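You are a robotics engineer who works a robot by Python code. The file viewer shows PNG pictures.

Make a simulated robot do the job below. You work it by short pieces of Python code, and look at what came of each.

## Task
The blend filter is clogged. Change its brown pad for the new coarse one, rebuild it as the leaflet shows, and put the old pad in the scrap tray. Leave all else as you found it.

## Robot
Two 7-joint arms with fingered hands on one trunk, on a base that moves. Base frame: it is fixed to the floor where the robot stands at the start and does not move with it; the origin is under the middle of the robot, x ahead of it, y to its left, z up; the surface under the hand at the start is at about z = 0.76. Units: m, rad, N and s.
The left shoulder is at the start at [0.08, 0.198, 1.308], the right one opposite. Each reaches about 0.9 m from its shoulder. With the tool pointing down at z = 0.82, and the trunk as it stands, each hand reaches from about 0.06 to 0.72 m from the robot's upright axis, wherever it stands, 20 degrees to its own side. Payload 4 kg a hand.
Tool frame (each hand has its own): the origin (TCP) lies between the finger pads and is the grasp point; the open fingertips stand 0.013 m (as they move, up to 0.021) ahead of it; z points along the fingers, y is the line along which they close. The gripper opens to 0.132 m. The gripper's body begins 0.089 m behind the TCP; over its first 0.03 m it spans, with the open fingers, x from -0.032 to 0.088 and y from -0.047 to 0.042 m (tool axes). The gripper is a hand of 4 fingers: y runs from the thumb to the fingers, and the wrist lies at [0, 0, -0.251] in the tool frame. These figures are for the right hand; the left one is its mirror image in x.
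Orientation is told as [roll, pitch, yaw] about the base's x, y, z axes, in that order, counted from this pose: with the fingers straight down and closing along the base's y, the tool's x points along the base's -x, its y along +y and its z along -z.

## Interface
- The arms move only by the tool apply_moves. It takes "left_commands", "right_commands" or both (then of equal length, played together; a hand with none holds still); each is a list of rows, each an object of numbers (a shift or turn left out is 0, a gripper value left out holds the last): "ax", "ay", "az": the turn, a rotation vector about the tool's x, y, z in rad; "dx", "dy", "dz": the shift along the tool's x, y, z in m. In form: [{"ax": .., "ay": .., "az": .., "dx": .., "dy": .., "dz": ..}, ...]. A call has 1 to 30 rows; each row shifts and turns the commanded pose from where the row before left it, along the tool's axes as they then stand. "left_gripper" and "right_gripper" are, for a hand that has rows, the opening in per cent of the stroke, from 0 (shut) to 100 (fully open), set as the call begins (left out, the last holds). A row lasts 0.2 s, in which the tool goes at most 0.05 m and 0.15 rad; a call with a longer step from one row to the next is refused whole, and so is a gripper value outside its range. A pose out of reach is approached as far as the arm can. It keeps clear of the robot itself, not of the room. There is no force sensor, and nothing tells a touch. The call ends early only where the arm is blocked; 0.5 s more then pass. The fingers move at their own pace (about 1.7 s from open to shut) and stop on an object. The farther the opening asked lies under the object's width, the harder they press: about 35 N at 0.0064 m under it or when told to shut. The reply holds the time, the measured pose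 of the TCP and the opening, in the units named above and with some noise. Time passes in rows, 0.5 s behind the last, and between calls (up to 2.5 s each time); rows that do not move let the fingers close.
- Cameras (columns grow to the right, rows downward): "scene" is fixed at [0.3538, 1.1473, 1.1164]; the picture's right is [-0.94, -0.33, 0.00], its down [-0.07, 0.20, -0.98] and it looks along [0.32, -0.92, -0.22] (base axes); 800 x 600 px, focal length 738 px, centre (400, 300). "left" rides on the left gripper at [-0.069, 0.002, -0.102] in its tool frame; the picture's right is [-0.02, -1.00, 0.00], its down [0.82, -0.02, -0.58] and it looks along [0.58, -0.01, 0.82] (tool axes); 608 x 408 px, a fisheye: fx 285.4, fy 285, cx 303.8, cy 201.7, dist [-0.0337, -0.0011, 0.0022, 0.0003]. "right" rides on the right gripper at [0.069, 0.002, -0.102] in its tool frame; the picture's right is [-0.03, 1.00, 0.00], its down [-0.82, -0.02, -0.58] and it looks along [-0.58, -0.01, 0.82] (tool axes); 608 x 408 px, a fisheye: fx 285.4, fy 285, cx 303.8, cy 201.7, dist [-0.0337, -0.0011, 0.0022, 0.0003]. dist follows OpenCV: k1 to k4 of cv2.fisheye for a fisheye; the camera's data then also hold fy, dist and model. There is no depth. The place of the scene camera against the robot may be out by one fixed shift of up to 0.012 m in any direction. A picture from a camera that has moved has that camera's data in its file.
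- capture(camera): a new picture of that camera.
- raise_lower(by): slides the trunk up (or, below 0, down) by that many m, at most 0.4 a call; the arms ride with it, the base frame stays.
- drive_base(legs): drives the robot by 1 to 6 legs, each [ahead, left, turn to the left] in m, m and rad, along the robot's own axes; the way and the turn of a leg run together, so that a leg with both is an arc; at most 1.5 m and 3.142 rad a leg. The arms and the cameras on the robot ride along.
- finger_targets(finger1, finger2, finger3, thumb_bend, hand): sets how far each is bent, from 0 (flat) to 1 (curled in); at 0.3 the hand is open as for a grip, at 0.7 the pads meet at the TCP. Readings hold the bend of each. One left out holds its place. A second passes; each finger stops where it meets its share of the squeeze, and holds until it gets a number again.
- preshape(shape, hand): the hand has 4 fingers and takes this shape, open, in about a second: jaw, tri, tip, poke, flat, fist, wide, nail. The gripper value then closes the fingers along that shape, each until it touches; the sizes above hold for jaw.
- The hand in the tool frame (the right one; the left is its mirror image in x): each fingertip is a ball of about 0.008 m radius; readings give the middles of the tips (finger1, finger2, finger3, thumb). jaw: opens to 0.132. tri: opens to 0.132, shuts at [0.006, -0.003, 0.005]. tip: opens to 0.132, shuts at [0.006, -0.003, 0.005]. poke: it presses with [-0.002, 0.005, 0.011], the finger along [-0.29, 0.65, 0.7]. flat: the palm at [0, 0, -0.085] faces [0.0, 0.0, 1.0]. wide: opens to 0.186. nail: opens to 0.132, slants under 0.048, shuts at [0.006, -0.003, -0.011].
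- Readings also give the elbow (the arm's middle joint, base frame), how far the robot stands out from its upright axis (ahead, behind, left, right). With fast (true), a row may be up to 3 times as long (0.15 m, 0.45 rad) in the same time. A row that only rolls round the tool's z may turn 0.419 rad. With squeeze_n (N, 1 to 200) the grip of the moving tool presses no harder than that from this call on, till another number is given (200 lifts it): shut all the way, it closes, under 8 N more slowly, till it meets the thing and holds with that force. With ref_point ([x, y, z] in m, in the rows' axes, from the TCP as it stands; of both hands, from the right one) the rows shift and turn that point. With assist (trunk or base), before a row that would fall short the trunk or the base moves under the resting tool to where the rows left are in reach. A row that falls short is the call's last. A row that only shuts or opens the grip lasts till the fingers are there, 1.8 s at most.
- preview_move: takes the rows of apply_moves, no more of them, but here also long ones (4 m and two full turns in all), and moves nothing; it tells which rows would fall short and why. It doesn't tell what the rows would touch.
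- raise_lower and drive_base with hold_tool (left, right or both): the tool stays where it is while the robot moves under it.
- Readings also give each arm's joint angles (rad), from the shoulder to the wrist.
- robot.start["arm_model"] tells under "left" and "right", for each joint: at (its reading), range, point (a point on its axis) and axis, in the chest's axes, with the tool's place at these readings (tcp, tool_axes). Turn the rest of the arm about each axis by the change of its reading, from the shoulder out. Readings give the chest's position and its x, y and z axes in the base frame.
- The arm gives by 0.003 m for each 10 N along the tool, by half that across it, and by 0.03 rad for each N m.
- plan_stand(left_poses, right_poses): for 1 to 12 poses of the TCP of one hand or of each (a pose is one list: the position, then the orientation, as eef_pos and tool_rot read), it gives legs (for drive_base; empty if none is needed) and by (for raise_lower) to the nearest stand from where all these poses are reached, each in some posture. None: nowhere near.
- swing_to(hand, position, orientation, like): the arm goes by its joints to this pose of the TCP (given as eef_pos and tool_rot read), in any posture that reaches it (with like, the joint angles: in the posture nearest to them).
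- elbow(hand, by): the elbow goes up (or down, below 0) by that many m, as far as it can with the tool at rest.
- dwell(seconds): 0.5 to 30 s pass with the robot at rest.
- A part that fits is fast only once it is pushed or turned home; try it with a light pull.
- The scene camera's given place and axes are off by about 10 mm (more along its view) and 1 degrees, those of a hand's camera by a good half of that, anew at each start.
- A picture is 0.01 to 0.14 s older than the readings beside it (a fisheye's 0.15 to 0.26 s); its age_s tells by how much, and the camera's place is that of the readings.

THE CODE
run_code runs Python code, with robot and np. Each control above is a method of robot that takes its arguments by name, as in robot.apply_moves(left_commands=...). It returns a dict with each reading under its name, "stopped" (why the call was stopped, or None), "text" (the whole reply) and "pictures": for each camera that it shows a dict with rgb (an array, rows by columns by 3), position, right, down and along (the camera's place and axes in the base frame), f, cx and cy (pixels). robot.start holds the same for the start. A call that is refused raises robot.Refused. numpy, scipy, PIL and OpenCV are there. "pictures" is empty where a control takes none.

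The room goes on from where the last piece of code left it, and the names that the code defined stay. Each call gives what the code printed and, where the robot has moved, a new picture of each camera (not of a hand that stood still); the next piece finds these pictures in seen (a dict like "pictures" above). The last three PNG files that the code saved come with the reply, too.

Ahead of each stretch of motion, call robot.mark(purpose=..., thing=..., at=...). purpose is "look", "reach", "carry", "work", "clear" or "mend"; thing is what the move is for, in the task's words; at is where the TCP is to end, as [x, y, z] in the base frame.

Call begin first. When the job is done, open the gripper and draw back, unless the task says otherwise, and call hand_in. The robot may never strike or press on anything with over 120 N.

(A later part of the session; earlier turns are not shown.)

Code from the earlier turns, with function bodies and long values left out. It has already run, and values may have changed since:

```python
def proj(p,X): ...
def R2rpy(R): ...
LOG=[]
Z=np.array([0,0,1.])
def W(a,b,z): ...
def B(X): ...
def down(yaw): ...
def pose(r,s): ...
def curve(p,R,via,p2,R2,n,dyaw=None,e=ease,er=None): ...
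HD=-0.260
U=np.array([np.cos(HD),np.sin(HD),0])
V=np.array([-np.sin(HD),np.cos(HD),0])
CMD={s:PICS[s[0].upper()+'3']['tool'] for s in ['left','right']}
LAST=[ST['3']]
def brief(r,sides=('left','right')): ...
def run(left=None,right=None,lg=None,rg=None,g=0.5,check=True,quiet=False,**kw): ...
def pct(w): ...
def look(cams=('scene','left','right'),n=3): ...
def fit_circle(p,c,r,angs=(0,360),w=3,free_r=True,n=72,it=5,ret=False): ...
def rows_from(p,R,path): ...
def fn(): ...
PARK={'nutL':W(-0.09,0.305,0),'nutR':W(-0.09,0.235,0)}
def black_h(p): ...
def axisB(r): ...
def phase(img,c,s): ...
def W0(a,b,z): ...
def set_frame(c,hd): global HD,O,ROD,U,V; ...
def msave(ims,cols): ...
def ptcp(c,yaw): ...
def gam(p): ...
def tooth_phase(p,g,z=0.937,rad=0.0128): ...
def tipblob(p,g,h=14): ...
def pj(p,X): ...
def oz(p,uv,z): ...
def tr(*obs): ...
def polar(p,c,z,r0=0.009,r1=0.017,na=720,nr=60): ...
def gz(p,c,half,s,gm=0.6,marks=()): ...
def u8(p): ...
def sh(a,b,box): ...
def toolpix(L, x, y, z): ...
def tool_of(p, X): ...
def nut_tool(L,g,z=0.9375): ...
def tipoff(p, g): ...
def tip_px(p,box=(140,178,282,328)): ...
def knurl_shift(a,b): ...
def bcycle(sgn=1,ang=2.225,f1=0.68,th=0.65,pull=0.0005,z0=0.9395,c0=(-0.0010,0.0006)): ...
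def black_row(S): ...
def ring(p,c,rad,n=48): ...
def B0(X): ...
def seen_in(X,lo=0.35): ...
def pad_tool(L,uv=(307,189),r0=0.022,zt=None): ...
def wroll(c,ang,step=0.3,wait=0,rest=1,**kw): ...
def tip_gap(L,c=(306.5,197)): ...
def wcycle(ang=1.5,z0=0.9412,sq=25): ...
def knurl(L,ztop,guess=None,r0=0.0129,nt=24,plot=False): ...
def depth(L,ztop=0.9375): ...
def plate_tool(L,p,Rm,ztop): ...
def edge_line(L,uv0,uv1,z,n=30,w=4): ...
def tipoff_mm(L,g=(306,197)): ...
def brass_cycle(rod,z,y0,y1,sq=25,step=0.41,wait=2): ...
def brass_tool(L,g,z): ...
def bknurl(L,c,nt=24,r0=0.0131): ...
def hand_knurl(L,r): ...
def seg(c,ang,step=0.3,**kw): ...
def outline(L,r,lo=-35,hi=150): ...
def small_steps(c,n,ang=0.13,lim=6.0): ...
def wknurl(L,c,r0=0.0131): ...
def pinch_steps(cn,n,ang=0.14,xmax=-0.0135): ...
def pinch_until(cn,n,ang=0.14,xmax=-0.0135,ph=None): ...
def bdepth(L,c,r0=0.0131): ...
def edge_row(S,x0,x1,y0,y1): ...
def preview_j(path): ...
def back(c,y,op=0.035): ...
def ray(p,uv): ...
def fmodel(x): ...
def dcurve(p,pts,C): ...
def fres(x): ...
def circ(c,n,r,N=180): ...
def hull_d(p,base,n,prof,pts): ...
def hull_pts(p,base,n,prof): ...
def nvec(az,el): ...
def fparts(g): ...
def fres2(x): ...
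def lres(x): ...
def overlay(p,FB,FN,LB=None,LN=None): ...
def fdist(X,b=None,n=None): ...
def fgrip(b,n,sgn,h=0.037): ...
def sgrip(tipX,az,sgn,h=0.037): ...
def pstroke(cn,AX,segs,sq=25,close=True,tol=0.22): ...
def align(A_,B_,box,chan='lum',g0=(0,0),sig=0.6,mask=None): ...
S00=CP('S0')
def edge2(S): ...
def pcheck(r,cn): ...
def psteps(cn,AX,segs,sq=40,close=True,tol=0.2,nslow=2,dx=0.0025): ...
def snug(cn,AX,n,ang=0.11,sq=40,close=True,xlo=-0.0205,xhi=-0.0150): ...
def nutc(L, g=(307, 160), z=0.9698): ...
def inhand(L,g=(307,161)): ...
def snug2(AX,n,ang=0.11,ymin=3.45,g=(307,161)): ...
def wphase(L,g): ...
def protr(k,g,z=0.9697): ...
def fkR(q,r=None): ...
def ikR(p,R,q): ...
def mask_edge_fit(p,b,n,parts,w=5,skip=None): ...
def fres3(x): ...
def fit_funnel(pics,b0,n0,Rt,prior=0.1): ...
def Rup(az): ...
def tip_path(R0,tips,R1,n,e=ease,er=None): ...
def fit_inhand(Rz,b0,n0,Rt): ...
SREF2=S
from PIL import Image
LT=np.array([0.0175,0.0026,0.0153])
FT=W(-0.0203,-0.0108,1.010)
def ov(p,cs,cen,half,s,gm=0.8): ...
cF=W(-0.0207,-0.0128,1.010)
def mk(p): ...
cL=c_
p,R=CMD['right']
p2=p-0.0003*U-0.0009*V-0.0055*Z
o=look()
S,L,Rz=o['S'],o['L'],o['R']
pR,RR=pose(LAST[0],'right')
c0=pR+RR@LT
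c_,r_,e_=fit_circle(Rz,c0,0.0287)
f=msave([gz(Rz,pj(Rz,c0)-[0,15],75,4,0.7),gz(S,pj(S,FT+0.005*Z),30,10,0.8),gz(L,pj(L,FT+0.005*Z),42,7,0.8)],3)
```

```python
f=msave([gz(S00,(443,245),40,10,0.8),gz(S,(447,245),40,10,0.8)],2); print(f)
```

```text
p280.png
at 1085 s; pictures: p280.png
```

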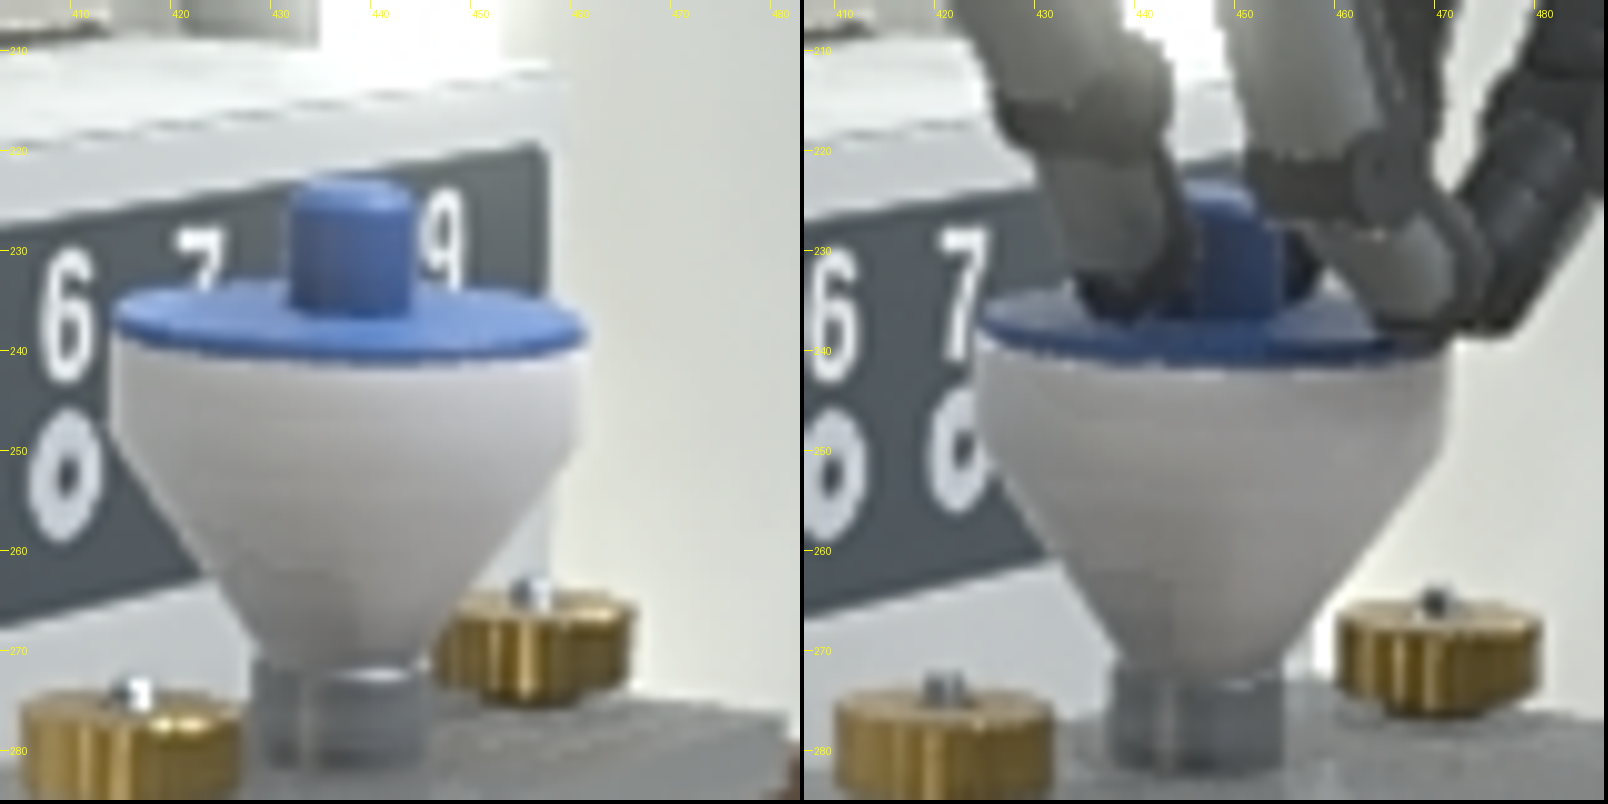

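```python
p,R=CMD['right']
robot.mark(purpose='clear',thing='funnel lid',at=list(map(float,p+0.05*Z)))
r=run(right=[(p,R),(p+0.0005*Z,R),(p+0.002*Z,R),(p+0.006*Z,R),(p+0.016*Z,R),(p+0.032*Z-0.003*U,R),(p+0.048*Z-0.012*U,R)],rg=pct(0.045),g=0.0)
o=look();S,L,Rz=o['S'],o['L'],o['R']
print(sh(SREF2,S,(375,355,470,445)))
f=msave([gz(S00,(443,245),40,8,0.8),gz(S,(447,245),40,8,0.8),gz(L,pj(L,FT+0.005*Z),45,7,0.8)],3); print(f)
print(LAST[0]['text'])
```

```text
t 1088.0 stopped None
right B [-0.0488 -0.0071  1.0752] err [ 0.0009 -0.0008  0.0002] tilt [0.    0.001] yaw 2.893 roterr [-0.    -0.001 -0.006] w 0.0453 j [-0.553, -0.021, 1.251, 0.812, 1.915, 2.784, -2.086]
   tips [[0.0178, 0.0304, 0.0051], [-0.0179, 0.03, 0.0055], [-0.0178, -0.0297, 0.0047], [0.019, -0.0302, 0.0044]] [0.56, 0.57, 0.57, 0.56]
look 430
[ 0.01 -0.  ]
p281.png
t: 1088.0
left_eef_pos: [0.6135, 0.4485, 1.0795]
left_tool_rot: [-0.003, 0.001, 1.205]
left_grip_width: 0.0323
left_shape: jaw
left_bend: [0.6, 0.61, 0.6, 0.6]
left_fingertips: [[-0.0182, 0.0237, 0.0054], [0.0182, 0.0238, 0.0055], [0.0176, -0.0234, 0.006], [-0.0179, -0.0239, 0.0059]]
left_joint angles: [0.035, -0.368, 1.587, 0.813, 1.957, 2.74, -1.351]
left_elbow: [0.3279, 0.503, 1.2298]
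right_eef_pos: [0.5617, 0.286, 1.0752]
right_tool_rot: [0.0, 0.001, 2.752]
right_grip_width: 0.0453
right_shape: jaw
right_bend: [0.56, 0.57, 0.57, 0.56]
right_fingertips: [[0.0178, 0.0304, 0.0051], [-0.0179, 0.03, 0.0055], [-0.0178, -0.0297, 0.0047], [0.019, -0.0302, 0.0044]]
right_joint angles: [-0.553, -0.021, 1.251, 0.812, 1.915, 2.784, -2.086]
right_elbow: [0.2861, 0.193, 1.2227]
right joints allow a turn about the tool's z of: [5.061, -1.222]
trunk travel left (down, up): [-0.816, 0.024]
robot x, y, heading: [0.0985, 0.3539, -0.231]
stands out: [0.564, 0.275, 0.308, 0.29]
chest position: [0.0988, 0.3537, 1.4087]
chest axes: [[0.9727, -0.2322, -0.0015], [0.2322, 0.9727, -0.0005], [0.0016, 0.0001, 1.0]]
at 1088 s; pictures: scene, right, p281.png
```

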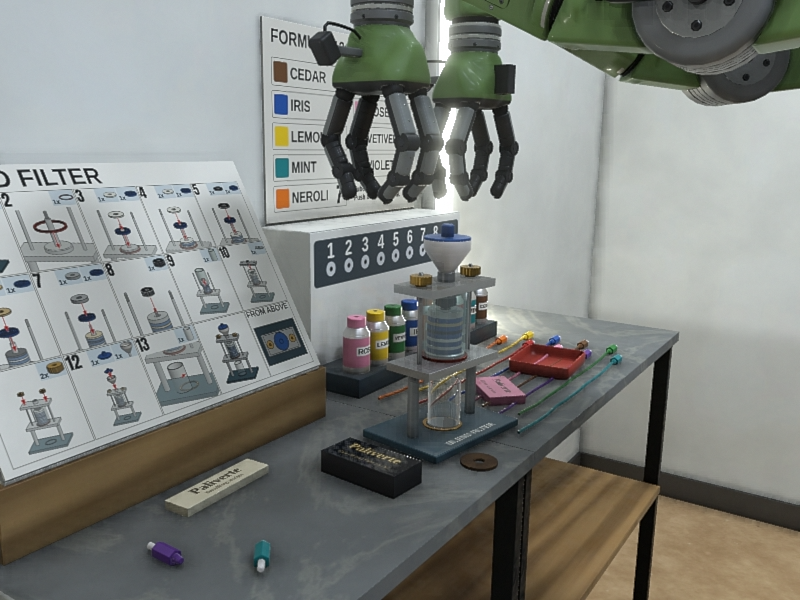

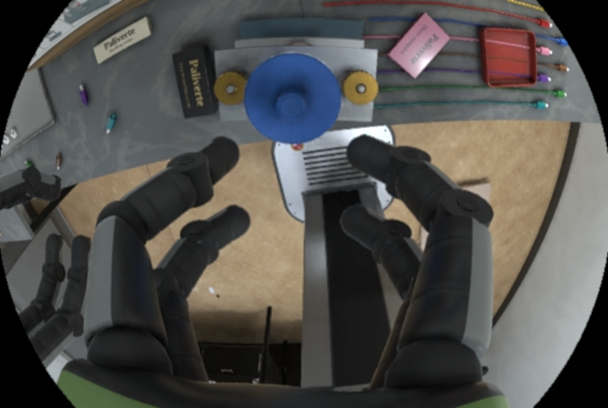

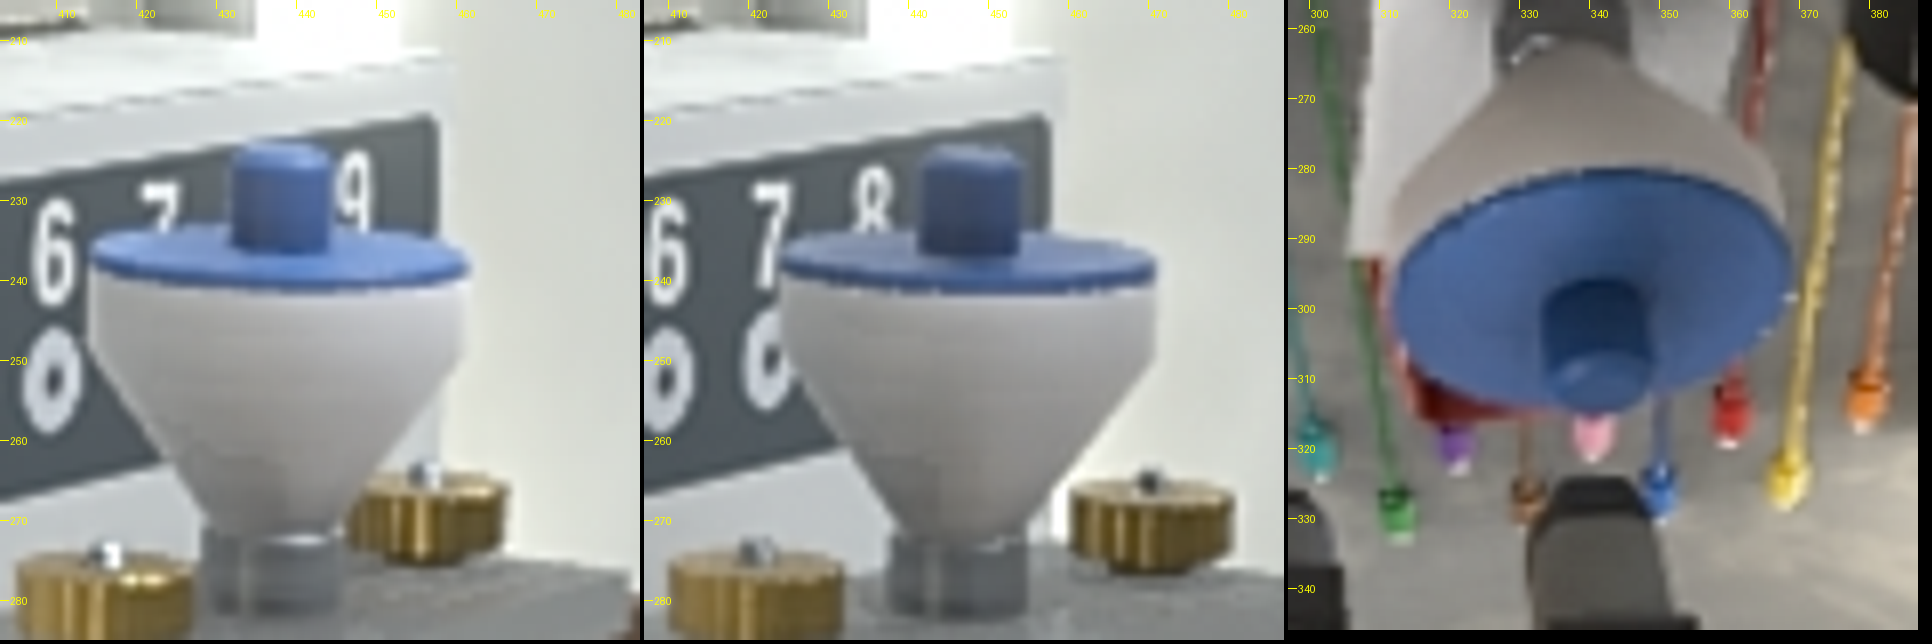

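```python
for i,r in enumerate(LOG):
    for s in ('left','right'):
        shp=r.get(s+'_shape')
        if shp not in ('jaw',None) and (i==0 or LOG[i-1].get(s+'_shape')!=shp or True):
            if shp in('nail','tip','tri'): print(i,r['t'],s,shp,B(np.array(r[s+'_eef_pos'])).round(4),r[s+'_grip_width'],r[s+'_fingertips'])
PO=W(-0.0975,0.054,0.764)
print(pj(S,PO),pj(L,PO))
f=msave([gz(S,pj(S,PO)+[-20,-20],60,6,0.8,[proj(S,circ(PO,Z,0.022,40))]),gz(L,pj(L,PO),60,6,0.8,[proj(L,circ(PO,Z,0.022,40))])],2); print(f)
Image.fromarray(L['rgb']).resize((1216,816),Image.BICUBIC).save(fn())
```

```text
052], [0.0183, -0.018, 0.0049], [-0.0186, -0.019, 0.0051]]
347 797.0 left tri [0.     0.0469 0.9732] 0.0001 [[-0.0187, 0.0045, 0.0032], [0.0182, 0.0041, 0.0041], [0.0179, -0.0047, 0.0038], [-0.0186, -0.0029, 0.0033]]
348 801.5 left tri [0.0004 0.0505 0.973 ] 0.0207 [[-0.0183, 0.0176, 0.0059], [0.0182, 0.0185, 0.0052], [0.0179, -0.0181, 0.0049], [-0.018, -0.0178, 0.0049]]
349 805.6 left tri [0.0086 0.0562 0.9731] 0.0001 [[-0.0182, 0.0122, 0.0067], [0.0186, 0.0035, 0.0052], [0.0185, -0.0075, 0.0054], [-0.0198, 0.0049, 0.0012]]
350 807.8 left tri [0.013  0.0585 0.9959] 0.0001 [[-0.0181, 0.0105, 0.0067], [0.0186, 0.0035, 0.0052], [0.0177, -0.0064, 0.005], [-0.0198, 0.0035, 0.0005]]
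351 811.4 left tri [0.0045 0.0373 0.9878] 0.0233 [[-0.0181, 0.0195, 0.0053], [0.0189, 0.0189, 0.0054], [0.0177, -0.0193, 0.0046], [-0.0176, -0.0189, 0.0045]]
352 812.8 left tri [0.0047 0.0373 0.9726] 0.0211 [[-0.0181, 0.0195, 0.0053], [0.0189, 0.0189, 0.0054], [0.0177, -0.0193, 0.0046], [-0.0191, -0.0187, 0.0043]]
353 813.5 left tri [0.0045 0.0367 0.9723] 0.0047 [[-0.0176, 0.0118, 0.0048], [0.0184, 0.0122, 0.0052], [0.018, -0.0109, 0.0049], [-0.0182, -0.0092, 0.005]]
354 815.1 left tri [0.0045 0.0371 0.9701] 0.0 [[-0.0179, 0.0071, 0.0039], [0.0176, 0.0031, 0.0034], [0.0181, -0.0053, 0.0038], [-0.0195, -0.0017, 0.0036]]
355 816.8 left tri [0.0036 0.0377 0.9716] 0.0 [[-0.0179, 0.0071, 0.0039], [0.0176, 0.0031, 0.0034], [0.0181, -0.0053, 0.0038], [-0.0195, -0.0017, 0.0036]]
356 818.1 left tri [0.0032 0.0376 0.9716] 0.0 [[-0.0179, 0.0071, 0.0039], [0.0176, 0.0031, 0.0034], [0.0181, -0.0053, 0.0038], [-0.0195, -0.0017, 0.0036]]
357 819.2 left tri [0.0038 0.0376 0.9715] 0.0 [[-0.0183, 0.0071, 0.0053], [0.0176, 0.0031, 0.0034], [0.0181, -0.0053, 0.0038], [-0.0195, -0.0017, 0.0036]]
358 820.1 left tri [0.0038 0.0375 0.9715] 0.0 [[-0.0183, 0.0071, 0.0053], [0.0176, 0.0031, 0.0034], [0.0181, -0.0053, 0.0038], [-0.0195, -0.0017, 0.0036]]
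359 821.0 left tri [0.0034 0.038  0.9713] 0.0 [[-0.0183, 0.0071, 0.0053], [0.0184, 0.0037, 0.0025], [0.0177, -0.0042, 0.0033], [-0.0195, -0.0017, 0.0036]]
360 821.8 left tri [0.0036 0.0399 0.9713] 0.0 [[-0.0183, 0.0082, 0.0053], [0.0181, 0.0019, 0.0026], [0.0177, -0.0042, 0.0033], [-0.0195, -0.0017, 0.0036]]
361 822.5 left tri [0.0036 0.0402 0.9711] 0.0 [[-0.0183, 0.0082, 0.0053], [0.0181, 0.0019, 0.0026], [0.0177, -0.0042, 0.0033], [-0.019, -0.0015, 0.0025]]
362 823.4 left tri [0.0037 0.0403 0.971 ] 0.0 [[-0.0177, 0.0083, 0.0051], [0.0181, 0.0019, 0.0026], [0.0177, -0.0042, 0.0033], [-0.019, -0.0015, 0.0025]]
363 824.2 left tri [0.0031 0.0405 0.9707] 0.0 [[-0.0177, 0.0083, 0.0051], [0.0188, 0.0003, 0.0019], [0.0181, -0.0046, 0.003], [-0.0192, 0.0003, 0.0035]]
364 824.9 left tri [0.0036 0.0419 0.9701] 0.0 [[-0.0181, 0.0104, 0.0052], [0.0188, 0.0003, 0.0019], [0.0177, -0.0051, 0.0039], [-0.0192, 0.0003, 0.0035]]
365 828.9 left tri [0.0055 0.0415 0.9736] 0.0209 [[-0.0175, 0.0186, 0.005], [0.0182, 0.0178, 0.0046], [0.0177, -0.0187, 0.0045], [-0.0199, -0.0178, 0.0051]]
366 830.8 left tri [0.0174 0.0516 0.9724] 0.0362 [[-0.0175, 0.0253, 0.0049], [0.0176, 0.0263, 0.0054], [0.0177, -0.0262, 0.0052], [-0.0188, -0.0262, 0.0053]]
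367 832.2 left tri [0.0161 0.0527 0.9721] 0.0194 [[-0.0179, 0.0178, 0.0036], [0.0176, 0.0045, -0.0011], [0.0176, -0.0052, -0.0003], [-0.0191, -0.0164, 0.0044]]
368 833.2 left tri [0.0183 0.051  0.9706] 0.0193 [[-0.0179, 0.0178, 0.0036], [0.0176, 0.0045, -0.0011], [0.0176, -0.0052, -0.0003], [-0.0191, -0.0164, 0.0044]]
369 833.9 left tri [0.0205 0.0494 0.9715] 0.0193 [[-0.0179, 0.0178, 0.0036], [0.0176, 0.0045, -0.0011], [0.0176, -0.0052, -0.0003], [-0.0191, -0.0164, 0.0044]]
370 834.5 left tri [0.0206 0.0462 0.9709] 0.0193 [[-0.0179, 0.0178, 0.0036], [0.0176, 0.0045, -0.0011], [0.0176, -0.0052, -0.0003], [-0.0191, -0.0164, 0.0044]]
371 835.7 left tri [0.0223 0.0445 0.972 ] 0.0193 [[-0.0179, 0.0178, 0.0036], [0.0176, 0.0045, -0.0011], [0.0176, -0.0052, -0.0003], [-0.0191, -0.0164, 0.0044]]
372 836.3 left tri [0.022  0.0404 0.9718] 0.0191 [[-0.0179, 0.0178, 0.0036], [0.0176, 0.0045, -0.0011], [0.0176, -0.0052, -0.0003], [-0.0191, -0.0164, 0.0044]]
373 836.8 left tri [0.0237 0.0377 0.9718] 0.0191 [[-0.0179, 0.0178, 0.0036], [0.0176, 0.0045, -0.0011], [0.0176, -0.0052, -0.0003], [-0.0191, -0.0164, 0.0044]]
374 837.4 left tri [0.0216 0.0349 0.9712] 0.0191 [[-0.0179, 0.0178, 0.0036], [0.0176, 0.0045, -0.0011], [0.0176, -0.0052, -0.0003], [-0.0191, -0.0164, 0.0044]]
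375 838.0 left tri [0.0231 0.033  0.9722] 0.0191 [[-0.0179, 0.0178, 0.0036], [0.0176, 0.0045, -0.0011], [0.0176, -0.0052, -0.0003], [-0.0191, -0.0164, 0.0044]]
376 838.7 left tri [0.0204 0.0311 0.9705] 0.0192 [[-0.0179, 0.0178, 0.0036], [0.0176, 0.0045, -0.0011], [0.0176, -0.0052, -0.0003], [-0.0188, -0.0163, 0.0039]]
377 840.5 left tri [0.0209 0.0476 0.9715] 0.0192 [[-0.0179, 0.0178, 0.0036], [0.0176, 0.0045, -0.0011], [0.0176, -0.0052, -0.0003], [-0.0188, -0.0163, 0.0039]]
378 842.6 left tri [0.0201 0.0468 0.9728] 0.0356 [[-0.0182, 0.0288, 0.006], [0.0178, 0.0261, 0.0045], [0.0172, -0.0249, 0.0051], [-0.0181, -0.0263, 0.0054]]
379 843.5 left tri [0.0187 0.049  0.999 ] 0.0346 [[-0.0179, 0.0262, 0.005], [0.0178, 0.0261, 0.0045], [0.0172, -0.0249, 0.0051], [-0.0181, -0.0263, 0.0054]]
380 847.0 left tri [-0.0711  0.2261  0.7987] 0.0259 [[-0.0186, 0.021, 0.0046], [0.0184, 0.0209, 0.0044], [0.0176, -0.0219, 0.0049], [-0.0177, -0.02, 0.0052]]
381 848.1 left tri [-0.0696  0.2235  0.7745] 0.0259 [[-0.0183, 0.0195, 0.0053], [0.0184, 0.0209, 0.0044], [0.0176, -0.0219, 0.0049], [-0.0177, -0.02, 0.0052]]
382 849.6 left tri [-0.0701  0.2233  0.7745] 0.0 [[-0.0178, 0.0039, 0.005], [0.0179, 0.0063, 0.0048], [0.018, -0.005, 0.0043], [-0.019, -0.0055, 0.0049]]
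383 850.7 left tri [-0.0692  0.2256  0.7974] 0.0 [[-0.0178, 0.0039, 0.005], [0.018, 0.0027, 0.0045], [0.0177, -0.0025, 0.0043], [-0.0195, -0.0061, 0.0038]]
384 855.7 left tri [-0.0019 -0.0549  0.9903] 0.0 [[-0.0182, 0.0026, 0.0055], [0.018, 0.0027, 0.0045], [0.0178, -0.0047, 0.0052], [-0.0193, -0.0042, 0.0043]]
385 856.5 left tri [-0.0034 -0.0586  0.9881] 0.0 [[-0.0182, 0.0026, 0.0055], [0.018, 0.0027, 0.0045], [0.0178, -0.0047, 0.0052], [-0.0193, -0.0042, 0.0043]]
386 857.8 left tri [-0.0028 -0.057   0.9821] 0.0 [[-0.0182, 0.0026, 0.0055], [0.018, 0.0027, 0.0045], [0.0178, -0.0047, 0.0052], [-0.0193, -0.0042, 0.0043]]
387 859.1 left tri [-0.0024 -0.0577  0.9749] 0.0 [[-0.0183, 0.0023, 0.0038], [0.018, 0.0026, 0.004], [0.0178, -0.0047, 0.0052], [-0.0196, -0.0027, 0.004]]
388 863.0 left tri [-0.0026 -0.0567  0.9737] 0.0 [[-0.018, 0.0028, 0.005], [0.0181, 0.0029, 0.0043], [0.0178, -0.0047, 0.0052], [-0.0196, -0.0027, 0.004]]
389 867.4 left tri [-0.0026 -0.0572  0.9745] 0.0215 [[-0.0179, 0.0173, 0.0048], [0.0183, 0.018, 0.0044], [0.0183, -0.0182, 0.005], [-0.018, -0.0181, 0.0052]]
390 872.4 left tri [-0.0014 -0.0575  0.9709] 0.0 [[-0.0181, 0.002, 0.0035], [0.0181, 0.0017, 0.0036], [0.0175, -0.0039, 0.0033], [-0.0181, -0.004, 0.003]]
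391 877.6 left tri [-0.0015 -0.0574  0.9732] 0.0208 [[-0.0177, 0.0174, 0.0055], [0.0174, 0.0176, 0.0057], [0.0182, -0.0191, 0.005], [-0.0192, -0.019, 0.0059]]
392 882.8 left tri [-0.0037 -0.0563  0.9706] 0.0 [[-0.0181, 0.0082, 0.0054], [0.0185, -0.0032, 0.0005], [0.0176, -0.0075, 0.0051], [-0.0183, 0.0055, -0.0014]]
393 886.4 left tri [-0.0034 -0.0581  0.9735] 0.0136 [[-0.0179, -0.005, -0.0024], [0.0184, 0.0211, 0.0047], [0.0178, -0.0201, 0.0048], [-0.0249, 0.0033, -0.0036]]
394 888.3 left tri [-0.0035 -0.0572  0.9977] 0.0136 [[-0.0179, -0.005, -0.0024], [0.0184, 0.0211, 0.0047], [0.0181, -0.0214, 0.0052], [-0.0249, 0.0033, -0.0036]]
395 893.9 left tri [-0.0021 -0.0565  0.998 ] 0.025 [[-0.0181, -0.0057, -0.0049], [0.0178, 0.0337, 0.0053], [0.0175, -0.0335, 0.0044], [-0.0252, 0.0024, -0.0048]]
396 903.1 left tri [-0.002  -0.0565  0.9981] 0.0406 [[-0.0171, -0.0053, -0.0044], [0.0174, 0.0566, 0.0059], [0.0179, -0.057, 0.0053], [-0.0252, 0.0024, -0.0048]]
[479.2912725  460.97593892] [270.26368107 148.3849728 ]
p282.png
at 1088 s; pictures: p282.png, p283.png
```

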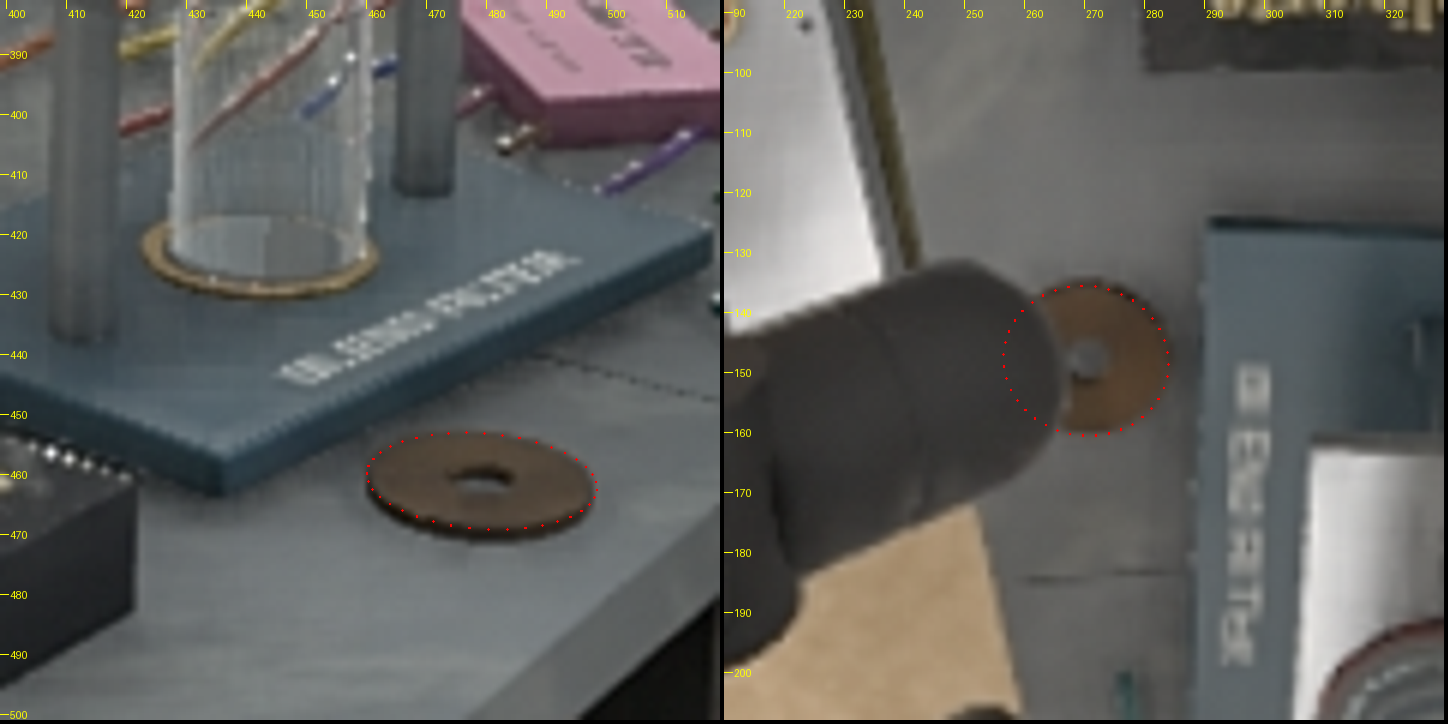

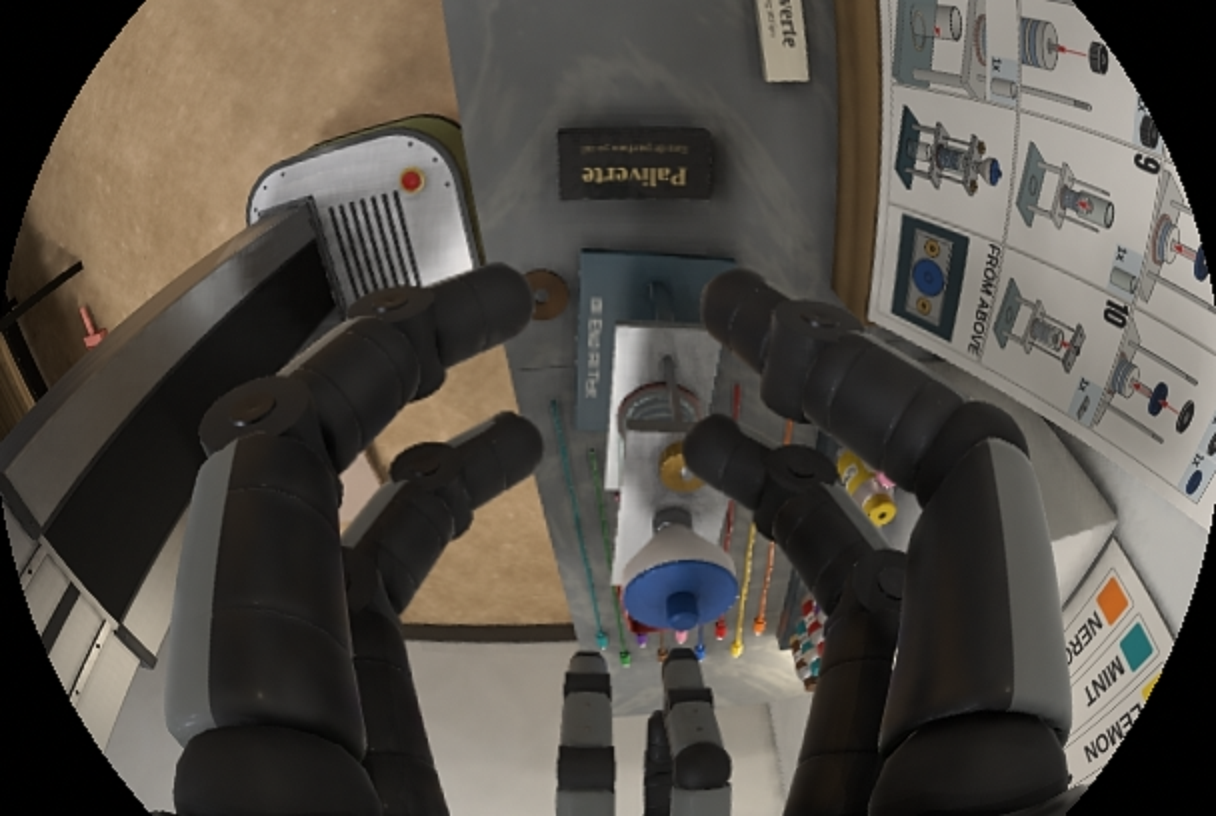

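```python
k=0
for i,r in enumerate(LOG):
    for s in ('left','right'):
        if r.get(s+'_shape')=='nail' and k<22:
            k+=1; print(i,r['t'],s,B(np.array(r[s+'_eef_pos'])).round(4),np.round(r[s+'_tool_rot'],2),r[s+'_grip_width'],r[s+'_fingertips'])
print(k, PARK)
```

```text
0 {'nutL': array([0.60012363, 0.58279756, 0.        ]), 'nutR': array([0.57251677, 0.52074084, 0.        ]), 'plate': array([0.5863202, 0.5517692, 0.       ]), 'glass': array([0.69623548, 0.52343553, 0.        ]), 'black': array([0.67521798, 0.71446453, 0.        ]), 'sock': array([0.58865622, 0.55243324, 0.79868433]), 'disc': array([0.59148144, 0.55218063, 0.8117    ]), 'old': array([0.52148864, 0.35291956, 0.764     ])}
at 1088 s; pictures: none, as the robot has not moved
```

```python
for i,r in enumerate(LOG[:260]):
    for s in ('left','right'):
        w=r.get(s+'_grip_width'); 
        if w is None: continue
        pz=B(np.array(r[s+'_eef_pos']))
        if 0.012<w<0.05 and pz[2]<0.80 and r['t']<480:
            T=np.array(r[s+'_fingertips'])
            print(i,r['t'],s,r.get(s+'_shape'),pz.round(4),w,T[:,1].round(4),T[:,2].round(4))
```

```text
28 86.7 left tri [-0.063   0.3043  0.7716] 0.0172 [ 0.0031  0.0045 -0.0044 -0.0071] [-0.0006 -0.0009 -0.0002 -0.0002]
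37 109.1 left fingers [-0.0786  0.2976  0.7773] 0.0429 [ 0.0272  0.0692 -0.0705 -0.0305] [0.0052 0.0065 0.006  0.0053]
41 124.6 left fingers [-0.3726 -0.1581  0.7873] 0.0474 [ 0.0311  0.0692 -0.0705 -0.0305] [0.0049 0.0065 0.006  0.0053]
42 131.2 left fingers [-0.3719 -0.1578  0.3878] 0.0474 [ 0.0311  0.0692 -0.0705 -0.0305] [0.0049 0.0065 0.006  0.0053]
42 131.2 right jaw [-0.3823 -0.5906  0.5494] 0.0406 [ 0.0278  0.0284 -0.0273 -0.0262] [0.005  0.0056 0.0041 0.005 ]
43 134.2 left fingers [-0.4383 -0.1888  0.3161] 0.0474 [ 0.0311  0.0692 -0.0705 -0.0305] [0.0049 0.0065 0.006  0.0053]
43 134.2 right jaw [-0.3823 -0.5906  0.5491] 0.0407 [ 0.0278  0.0284 -0.0273 -0.0262] [0.005  0.0056 0.0041 0.005 ]
44 136.9 left fingers [-0.4215 -0.2024  0.279 ] 0.0474 [ 0.0311  0.0692 -0.0705 -0.0305] [0.0049 0.0065 0.006  0.0053]
44 136.9 right jaw [-0.3823 -0.5906  0.5491] 0.0407 [ 0.0278  0.0284 -0.0273 -0.0262] [0.005  0.0056 0.0041 0.005 ]
45 138.6 left tri [-0.4256 -0.1797  0.2828] 0.0257 [ 0.0114  0.0183 -0.0191 -0.0148] [0.0021 0.0036 0.0022 0.0029]
45 138.6 right jaw [-0.3823 -0.5906  0.5491] 0.0407 [ 0.0278  0.0284 -0.0273 -0.0262] [0.005  0.0056 0.0041 0.005 ]
46 139.9 left tri [-0.4228 -0.1797  0.2679] 0.0278 [ 0.0209  0.0216 -0.0218 -0.022 ] [0.0053 0.0058 0.0051 0.0048]
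46 139.9 right jaw [-0.3823 -0.5906  0.549 ] 0.0407 [ 0.0278  0.0284 -0.0273 -0.0262] [0.005  0.0056 0.0041 0.005 ]
47 141.4 right jaw [-0.3823 -0.5906  0.549 ] 0.0407 [ 0.0278  0.0284 -0.0273 -0.0262] [0.005  0.0056 0.0041 0.005 ]
48 142.7 right jaw [-0.3823 -0.5906  0.5491] 0.0407 [ 0.0278  0.0284 -0.0273 -0.0262] [0.005  0.0056 0.0041 0.005 ]
53 157.8 left fingers [-0.0546  0.2914  0.7767] 0.0344 [ 0.0253  0.0189 -0.0253 -0.025 ] [0.0048 0.0046 0.0048 0.0048]
71 223.4 left fingers [-0.0698  0.2262  0.7751] 0.0153 [ 0.0242  0.0057 -0.0247 -0.006 ] [0.0055 0.0035 0.0044 0.0052]
72 224.7 left fingers [-0.0698  0.2262  0.7752] 0.034 [ 0.0242  0.0232 -0.0247 -0.0245] [0.0055 0.0053 0.0044 0.0051]
at 1088 s; pictures: none, as the robot has not moved
```

```python
pR,RR=pose(LAST[0],'right')
marks=[[pj(S,pR+RR@np.array([x,0,z]))] for x in (-0.04,-0.05,-0.06) for z in (-0.11,-0.13,-0.15)]
im1=gz(S,(490,70),65,6,0.6,[np.array(m) for m in marks])
im2=gz(L,(315,215),100,4,0.8)
im3=gz(Rz,(300,80),100,4,0.8)
f=msave([im1,im2,im3],3); print(f)
```

```text
p284.png
at 1088 s; pictures: none, as the robot has not moved
```

View /workdir/runs/start0/p284.png

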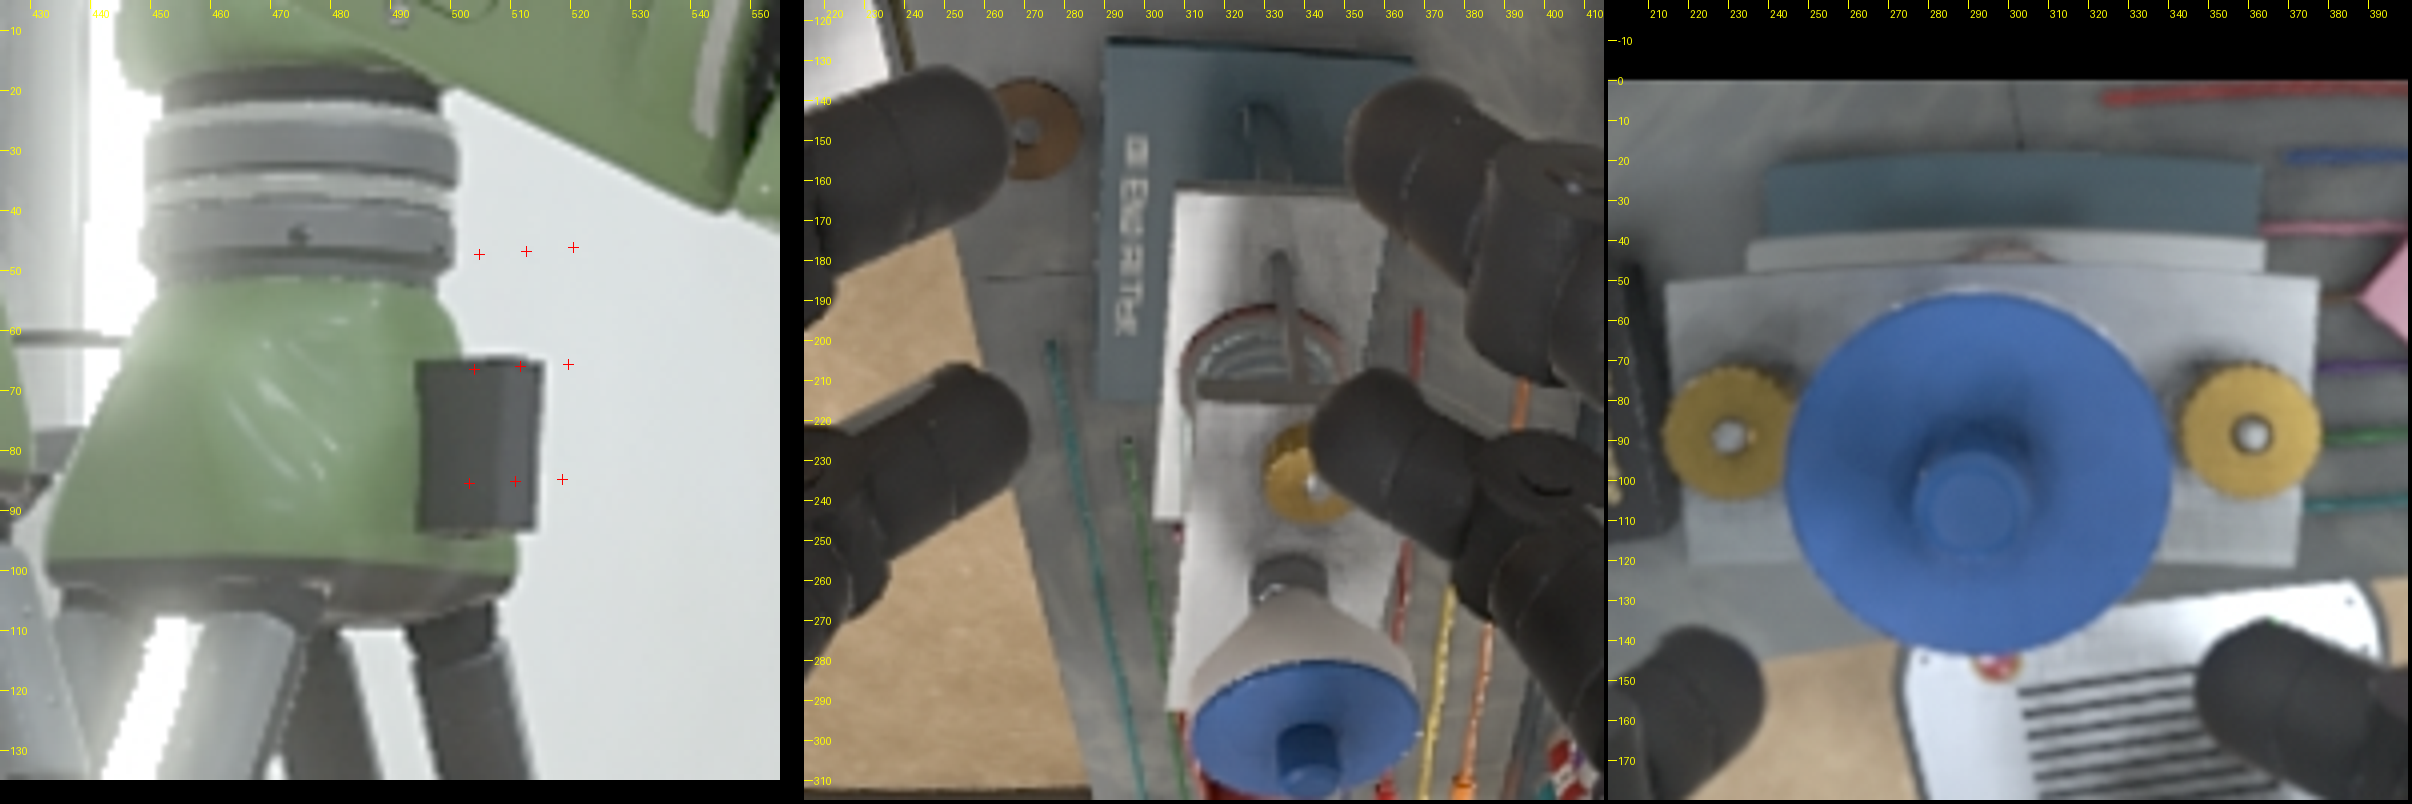

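```python
e1=np.array([np.sin(0.25),np.cos(0.25)]); e2=np.array([-np.cos(0.25),np.sin(0.25)])
def rel(X): 
    d=(B(X)-B(PO))[:2]; return np.round([d@e1,d@e2],4)
for nm,uv,z in [('base',(290.3,125.5),0.768),('base',(288.3,215),0.768),('low',(307.5,163),0.862),('low',(302,245),0.862),('top',(313,216),0.957),('top',(306.5,292),0.957),('pad',(270.2,147.8),0.764)]:
    X=oz(L,uv,z); print(nm,B(X).round(4),rel(X))
for nm,uv,z in [('base',(435,457.5),0.768),('base',(517,419),0.768),('pad',(479.2,461.3),0.764)]:
    X=oz(S,uv,z); print('S',nm,B(X).round(4),rel(X))
# tray
for uv in [(482,28),(535,29),(535,86),(484,84)]:
    print('tray',B(oz(Rz,uv,0.785)).round(3))
p,R=CMD['right']; RP=down(HD-0.25)
HP=W(-0.0975,0.054,0.80)+0.004*(e2[0]*U+e2[1]*V)
pathR=curve(p,R,[W(-0.115,0.0,1.05),W(-0.135,0.035,0.95),W(-0.12,0.055,0.85)],HP,RP,28,dyaw=-3.15,er=lambda t:min(1,t/0.84) if np.isscalar(t) else np.minimum(1,t/0.84))
for q,Rq in pathR[::2]: print(B(q).round(3), round(R2rpy(Rq)[2]-HD,2))
pl,Rl=CMD['left']
pathL=curve(pl,Rl,[W(-0.10,0.24,1.09)],W(-0.22,0.30,1.06),down(HD+1.35),16)
pathL=pathL+[pathL[-1]]*(28-16)
pv=robot.preview_move(right_commands=rows_from(p,R,pathR),left_commands=rows_from(pl,Rl,pathL)); print(pv['text'])
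```

```text
base [-0.0569  0.0859  0.768 ] [ 0.041  -0.0314]
base [-0.1009 -0.0789  0.768 ] [-0.1296 -0.0296]
low [-0.0365  0.0654  0.862 ] [ 0.0261 -0.0563]
low [-0.0734 -0.0695  0.862 ] [-0.1137 -0.0539]
top [-0.0346  0.0561  0.957 ] [ 0.0176 -0.0605]
top [-0.0664 -0.0637  0.957 ] [-0.1064 -0.0593]
pad [-0.0973  0.055   0.764 ] [0.001  0.0001]
S base [-0.0524  0.0785  0.768 ] [ 0.0349 -0.0376]
S base [-0.0968 -0.0857  0.768 ] [-0.1352 -0.0353]
S pad [-0.0977  0.0549  0.764 ] [0.0008 0.0004]
tray [-0.012 -0.294  0.785]
tray [-0.009 -0.417  0.785]
tray [-0.114 -0.409  0.785]
tray [-0.103 -0.287  0.785]
[-0.056 -0.006  1.074] 2.77
[-0.075 -0.006  1.071] 2.5
[-0.096 -0.005  1.064] 2.23
[-0.113 -0.001  1.053] 1.96
[-0.121  0.006  1.036] 1.69
[-0.128  0.016  1.009] 1.43
[-0.133  0.027  0.977] 1.16
[-0.135  0.036  0.946] 0.89
[-0.133  0.044  0.916] 0.62
[-0.129  0.05   0.887] 0.36
[-0.123  0.054  0.861] 0.09
[-0.117  0.055  0.838] -0.18
[-0.11   0.056  0.819] -0.25
[-0.104  0.055  0.805] -0.25
left hand would fall short: row 5, 6, 7, 8, 9, 10, 11, 12, 13, 14, 15, 16 (row 5: joint 3, 6 at its end (1 is at the shoulder); short by 0.015 m and 0.0 rad; no clear posture reaches the last pose from here; it does with the base -0.071 m ahead and -0.071 to the left; it does with the tool turned by [-0.192, -0.489, 0.0] rad about the base axes; with assist the robot looks for a place from which the rows are in reach)
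left fingertips at the last pose, as now bent (base frame): [[0.421, 0.641, 1.055], [0.408, 0.607, 1.055], [0.453, 0.59, 1.055], [0.466, 0.624, 1.055]]
right fingertips at the last pose, as now bent (base frame): [[0.516, 0.391, 0.794], [0.549, 0.376, 0.794], [0.526, 0.32, 0.794], [0.491, 0.334, 0.794]]
at 1088 s; pictures: scene
```

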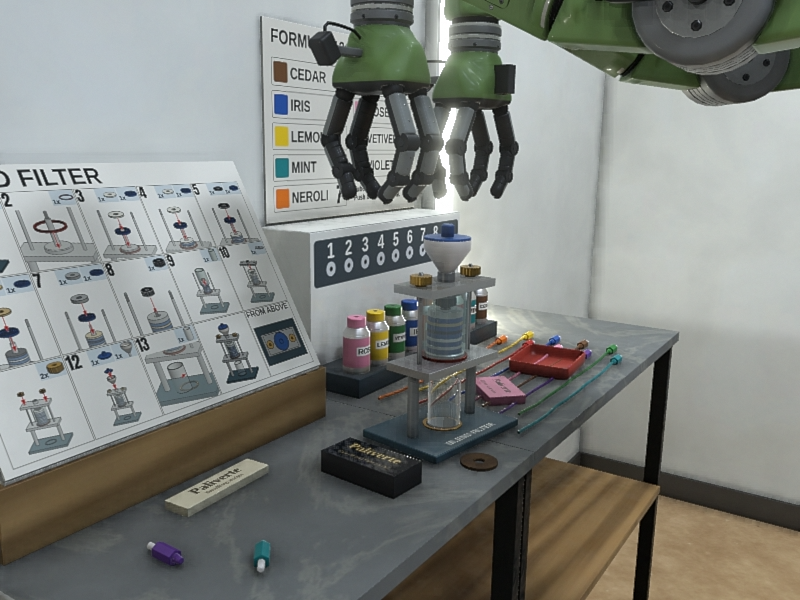

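```python
pathL=curve(pl,Rl,[W(-0.05,0.23,1.05),W(-0.17,0.33,0.98)],W(-0.32,0.38,0.93),down(HD+1.35),22)
pathL=pathL+[pathL[-1]]*(28-22)
pv=robot.preview_move(right_commands=rows_from(p,R,pathR),left_commands=rows_from(pl,Rl,pathL)); print(pv['text'])
TR=W(-0.060,-0.352,0.785)
test=[(HP,RP),(HP-0.03*Z,RP),(W(-0.14,0.0,0.83),RP),(W(-0.14,-0.15,0.84),RP),(TR+0.05*Z,RP),(TR,RP)]
rows=rows_from(p,R,[pathR[9],pathR[18]]+test)
pv=robot.preview_move(right_commands=rows); print(pv['text'])
print(pj(S,W(-0.32,0.38,0.93)),pj(S,W(-0.32,0.38,1.1)))
```

```text
left hand would fall short: row 13 (row 13: the arm would meet the robot's body; short by 0.022 m and 0.0 rad; another posture of the arm reaches the last pose; with assist the robot looks for a place from which the rows are in reach)
left fingertips at the last pose, as now bent (base frame): [[0.334, 0.735, 0.925], [0.321, 0.701, 0.925], [0.366, 0.684, 0.925], [0.379, 0.718, 0.925]]
right fingertips at the last pose, as now bent (base frame): [[0.516, 0.391, 0.794], [0.549, 0.376, 0.794], [0.526, 0.32, 0.794], [0.491, 0.334, 0.794]]
every row is in reach
right fingertips at the last pose, as now bent (base frame): [[0.498, -0.018, 0.779], [0.531, -0.033, 0.78], [0.507, -0.088, 0.78], [0.473, -0.075, 0.78]]
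[646.25672728 480.24170547] [673.8823781  188.75334643]
at 1088 s; pictures: scene
```

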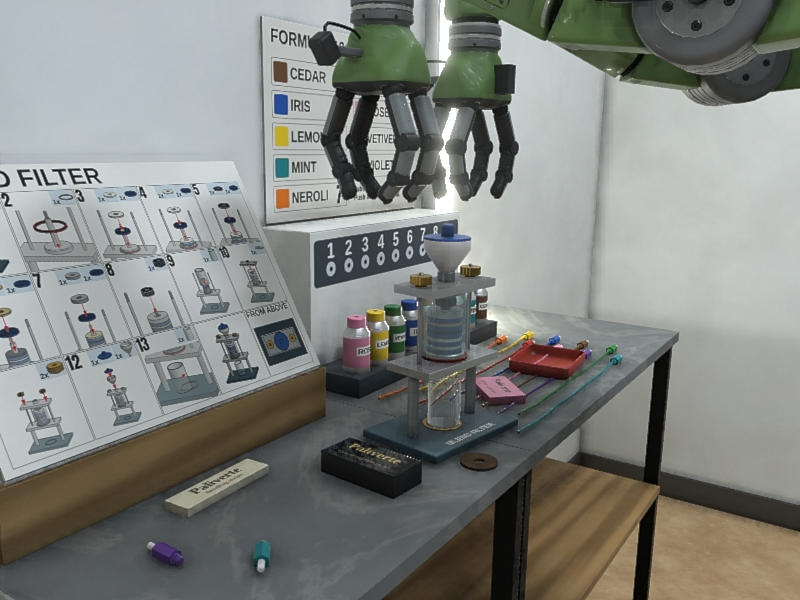

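```python
pathL=curve(pl,Rl,[],W(-0.05,0.29,1.02),down(HD+1.35),12)
pathL=pathL+[pathL[-1]]*(28-12)
pv=robot.preview_move(right_commands=rows_from(p,R,pathR),left_commands=rows_from(pl,Rl,pathL)); print(pv['text'])
print(pj(S,W(-0.05,0.29,1.02)), max(np.linalg.norm([x['ax'],x['ay'],x['az']]) for x in rows_from(p,R,pathR)))
```

```text
every row is in reach
left fingertips at the last pose, as now bent (base frame): [[0.588, 0.606, 1.015], [0.575, 0.573, 1.015], [0.62, 0.556, 1.015], [0.633, 0.589, 1.015]]
right fingertips at the last pose, as now bent (base frame): [[0.516, 0.391, 0.794], [0.549, 0.376, 0.794], [0.526, 0.32, 0.794], [0.491, 0.334, 0.794]]
[335.98600892 266.57677074] 0.13392857142857204
at 1088 s; pictures: scene
```

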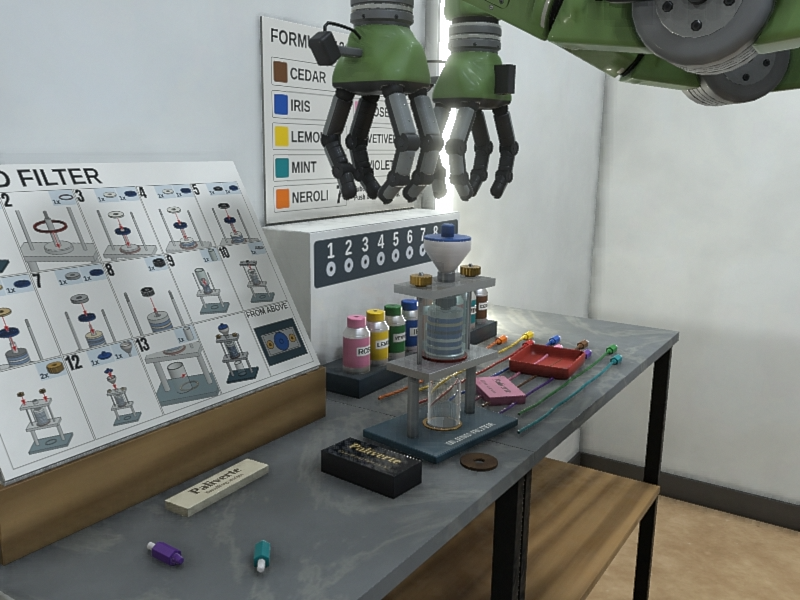

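```python
robot.mark(purpose='reach',thing='old brown pad',at=list(map(float,W(-0.0995,0.055,0.772))))
r=robot.preshape(shape='nail',hand='right'); LOG.append(r); LAST[0]=r; brief(r,('right',))
pathR=curve(p,R,[W(-0.118,0.0,1.055),W(-0.138,0.035,0.95),W(-0.122,0.055,0.85)],HP,RP,28,dyaw=-3.15,er=lambda t:np.minimum(1,t/0.84))
r=run(right=pathR+[pathR[-1]],left=pathL+[pathL[-1]],rg=pct(0.043),lg=100,g=0.0)
o=look();S,L,Rz=o['S'],o['L'],o['R']
print(sh(SREF2,S,(375,355,470,445)))
```

```text
t 1088.9 stopped None
right B [-0.0483 -0.0069  1.0753] err [ 0.0014 -0.0005  0.0003] tilt [ 0.001 -0.001] yaw 2.893 roterr [-0.001  0.001 -0.006] w 0.1249 j [-0.553, -0.019, 1.255, 0.806, 1.915, 2.786, -2.087]
   tips [[0.0186, 0.0735, 0.0058], [-0.0187, 0.0728, 0.0058], [-0.0179, -0.0727, 0.0058], [0.0192, -0.0731, 0.006]] [0.31, 0.31, 0.31, 0.32]
t 1095.7 stopped None
left B [-0.0493  0.2911  1.0203] err [0.0007 0.0011 0.0003] tilt [-0.003  0.001] yaw 1.346 roterr [-0.002 -0.002 -0.003] w 0.1311 j [0.374, -0.449, 1.417, 0.972, 2.147, 2.513, -1.497]
   tips [[-0.0187, 0.0745, 0.0056], [0.018, 0.0739, 0.005], [0.0184, -0.0738, 0.0048], [-0.018, -0.074, 0.0043]] [0.3, 0.3, 0.3, 0.3]
right B [-0.0993  0.0565  0.8001] err [0.002  0.0015 0.0001] tilt [-0.    -0.005] yaw -0.251 roterr [-0.002 -0.005 -0.   ] w 0.0418 j [-0.735, 0.368, -0.087, 1.236, 2.56, 1.829, 1.888]
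   tips [[0.017, 0.0297, -0.0111], [-0.018, 0.0305, -0.0114], [-0.0178, -0.0306, -0.0112], [0.0186, -0.029, -0.011]] [0.61, 0.61, 0.61, 0.44]
look 431
[-0.23 -0.04]
at 1096 s; pictures: scene, right, left
```

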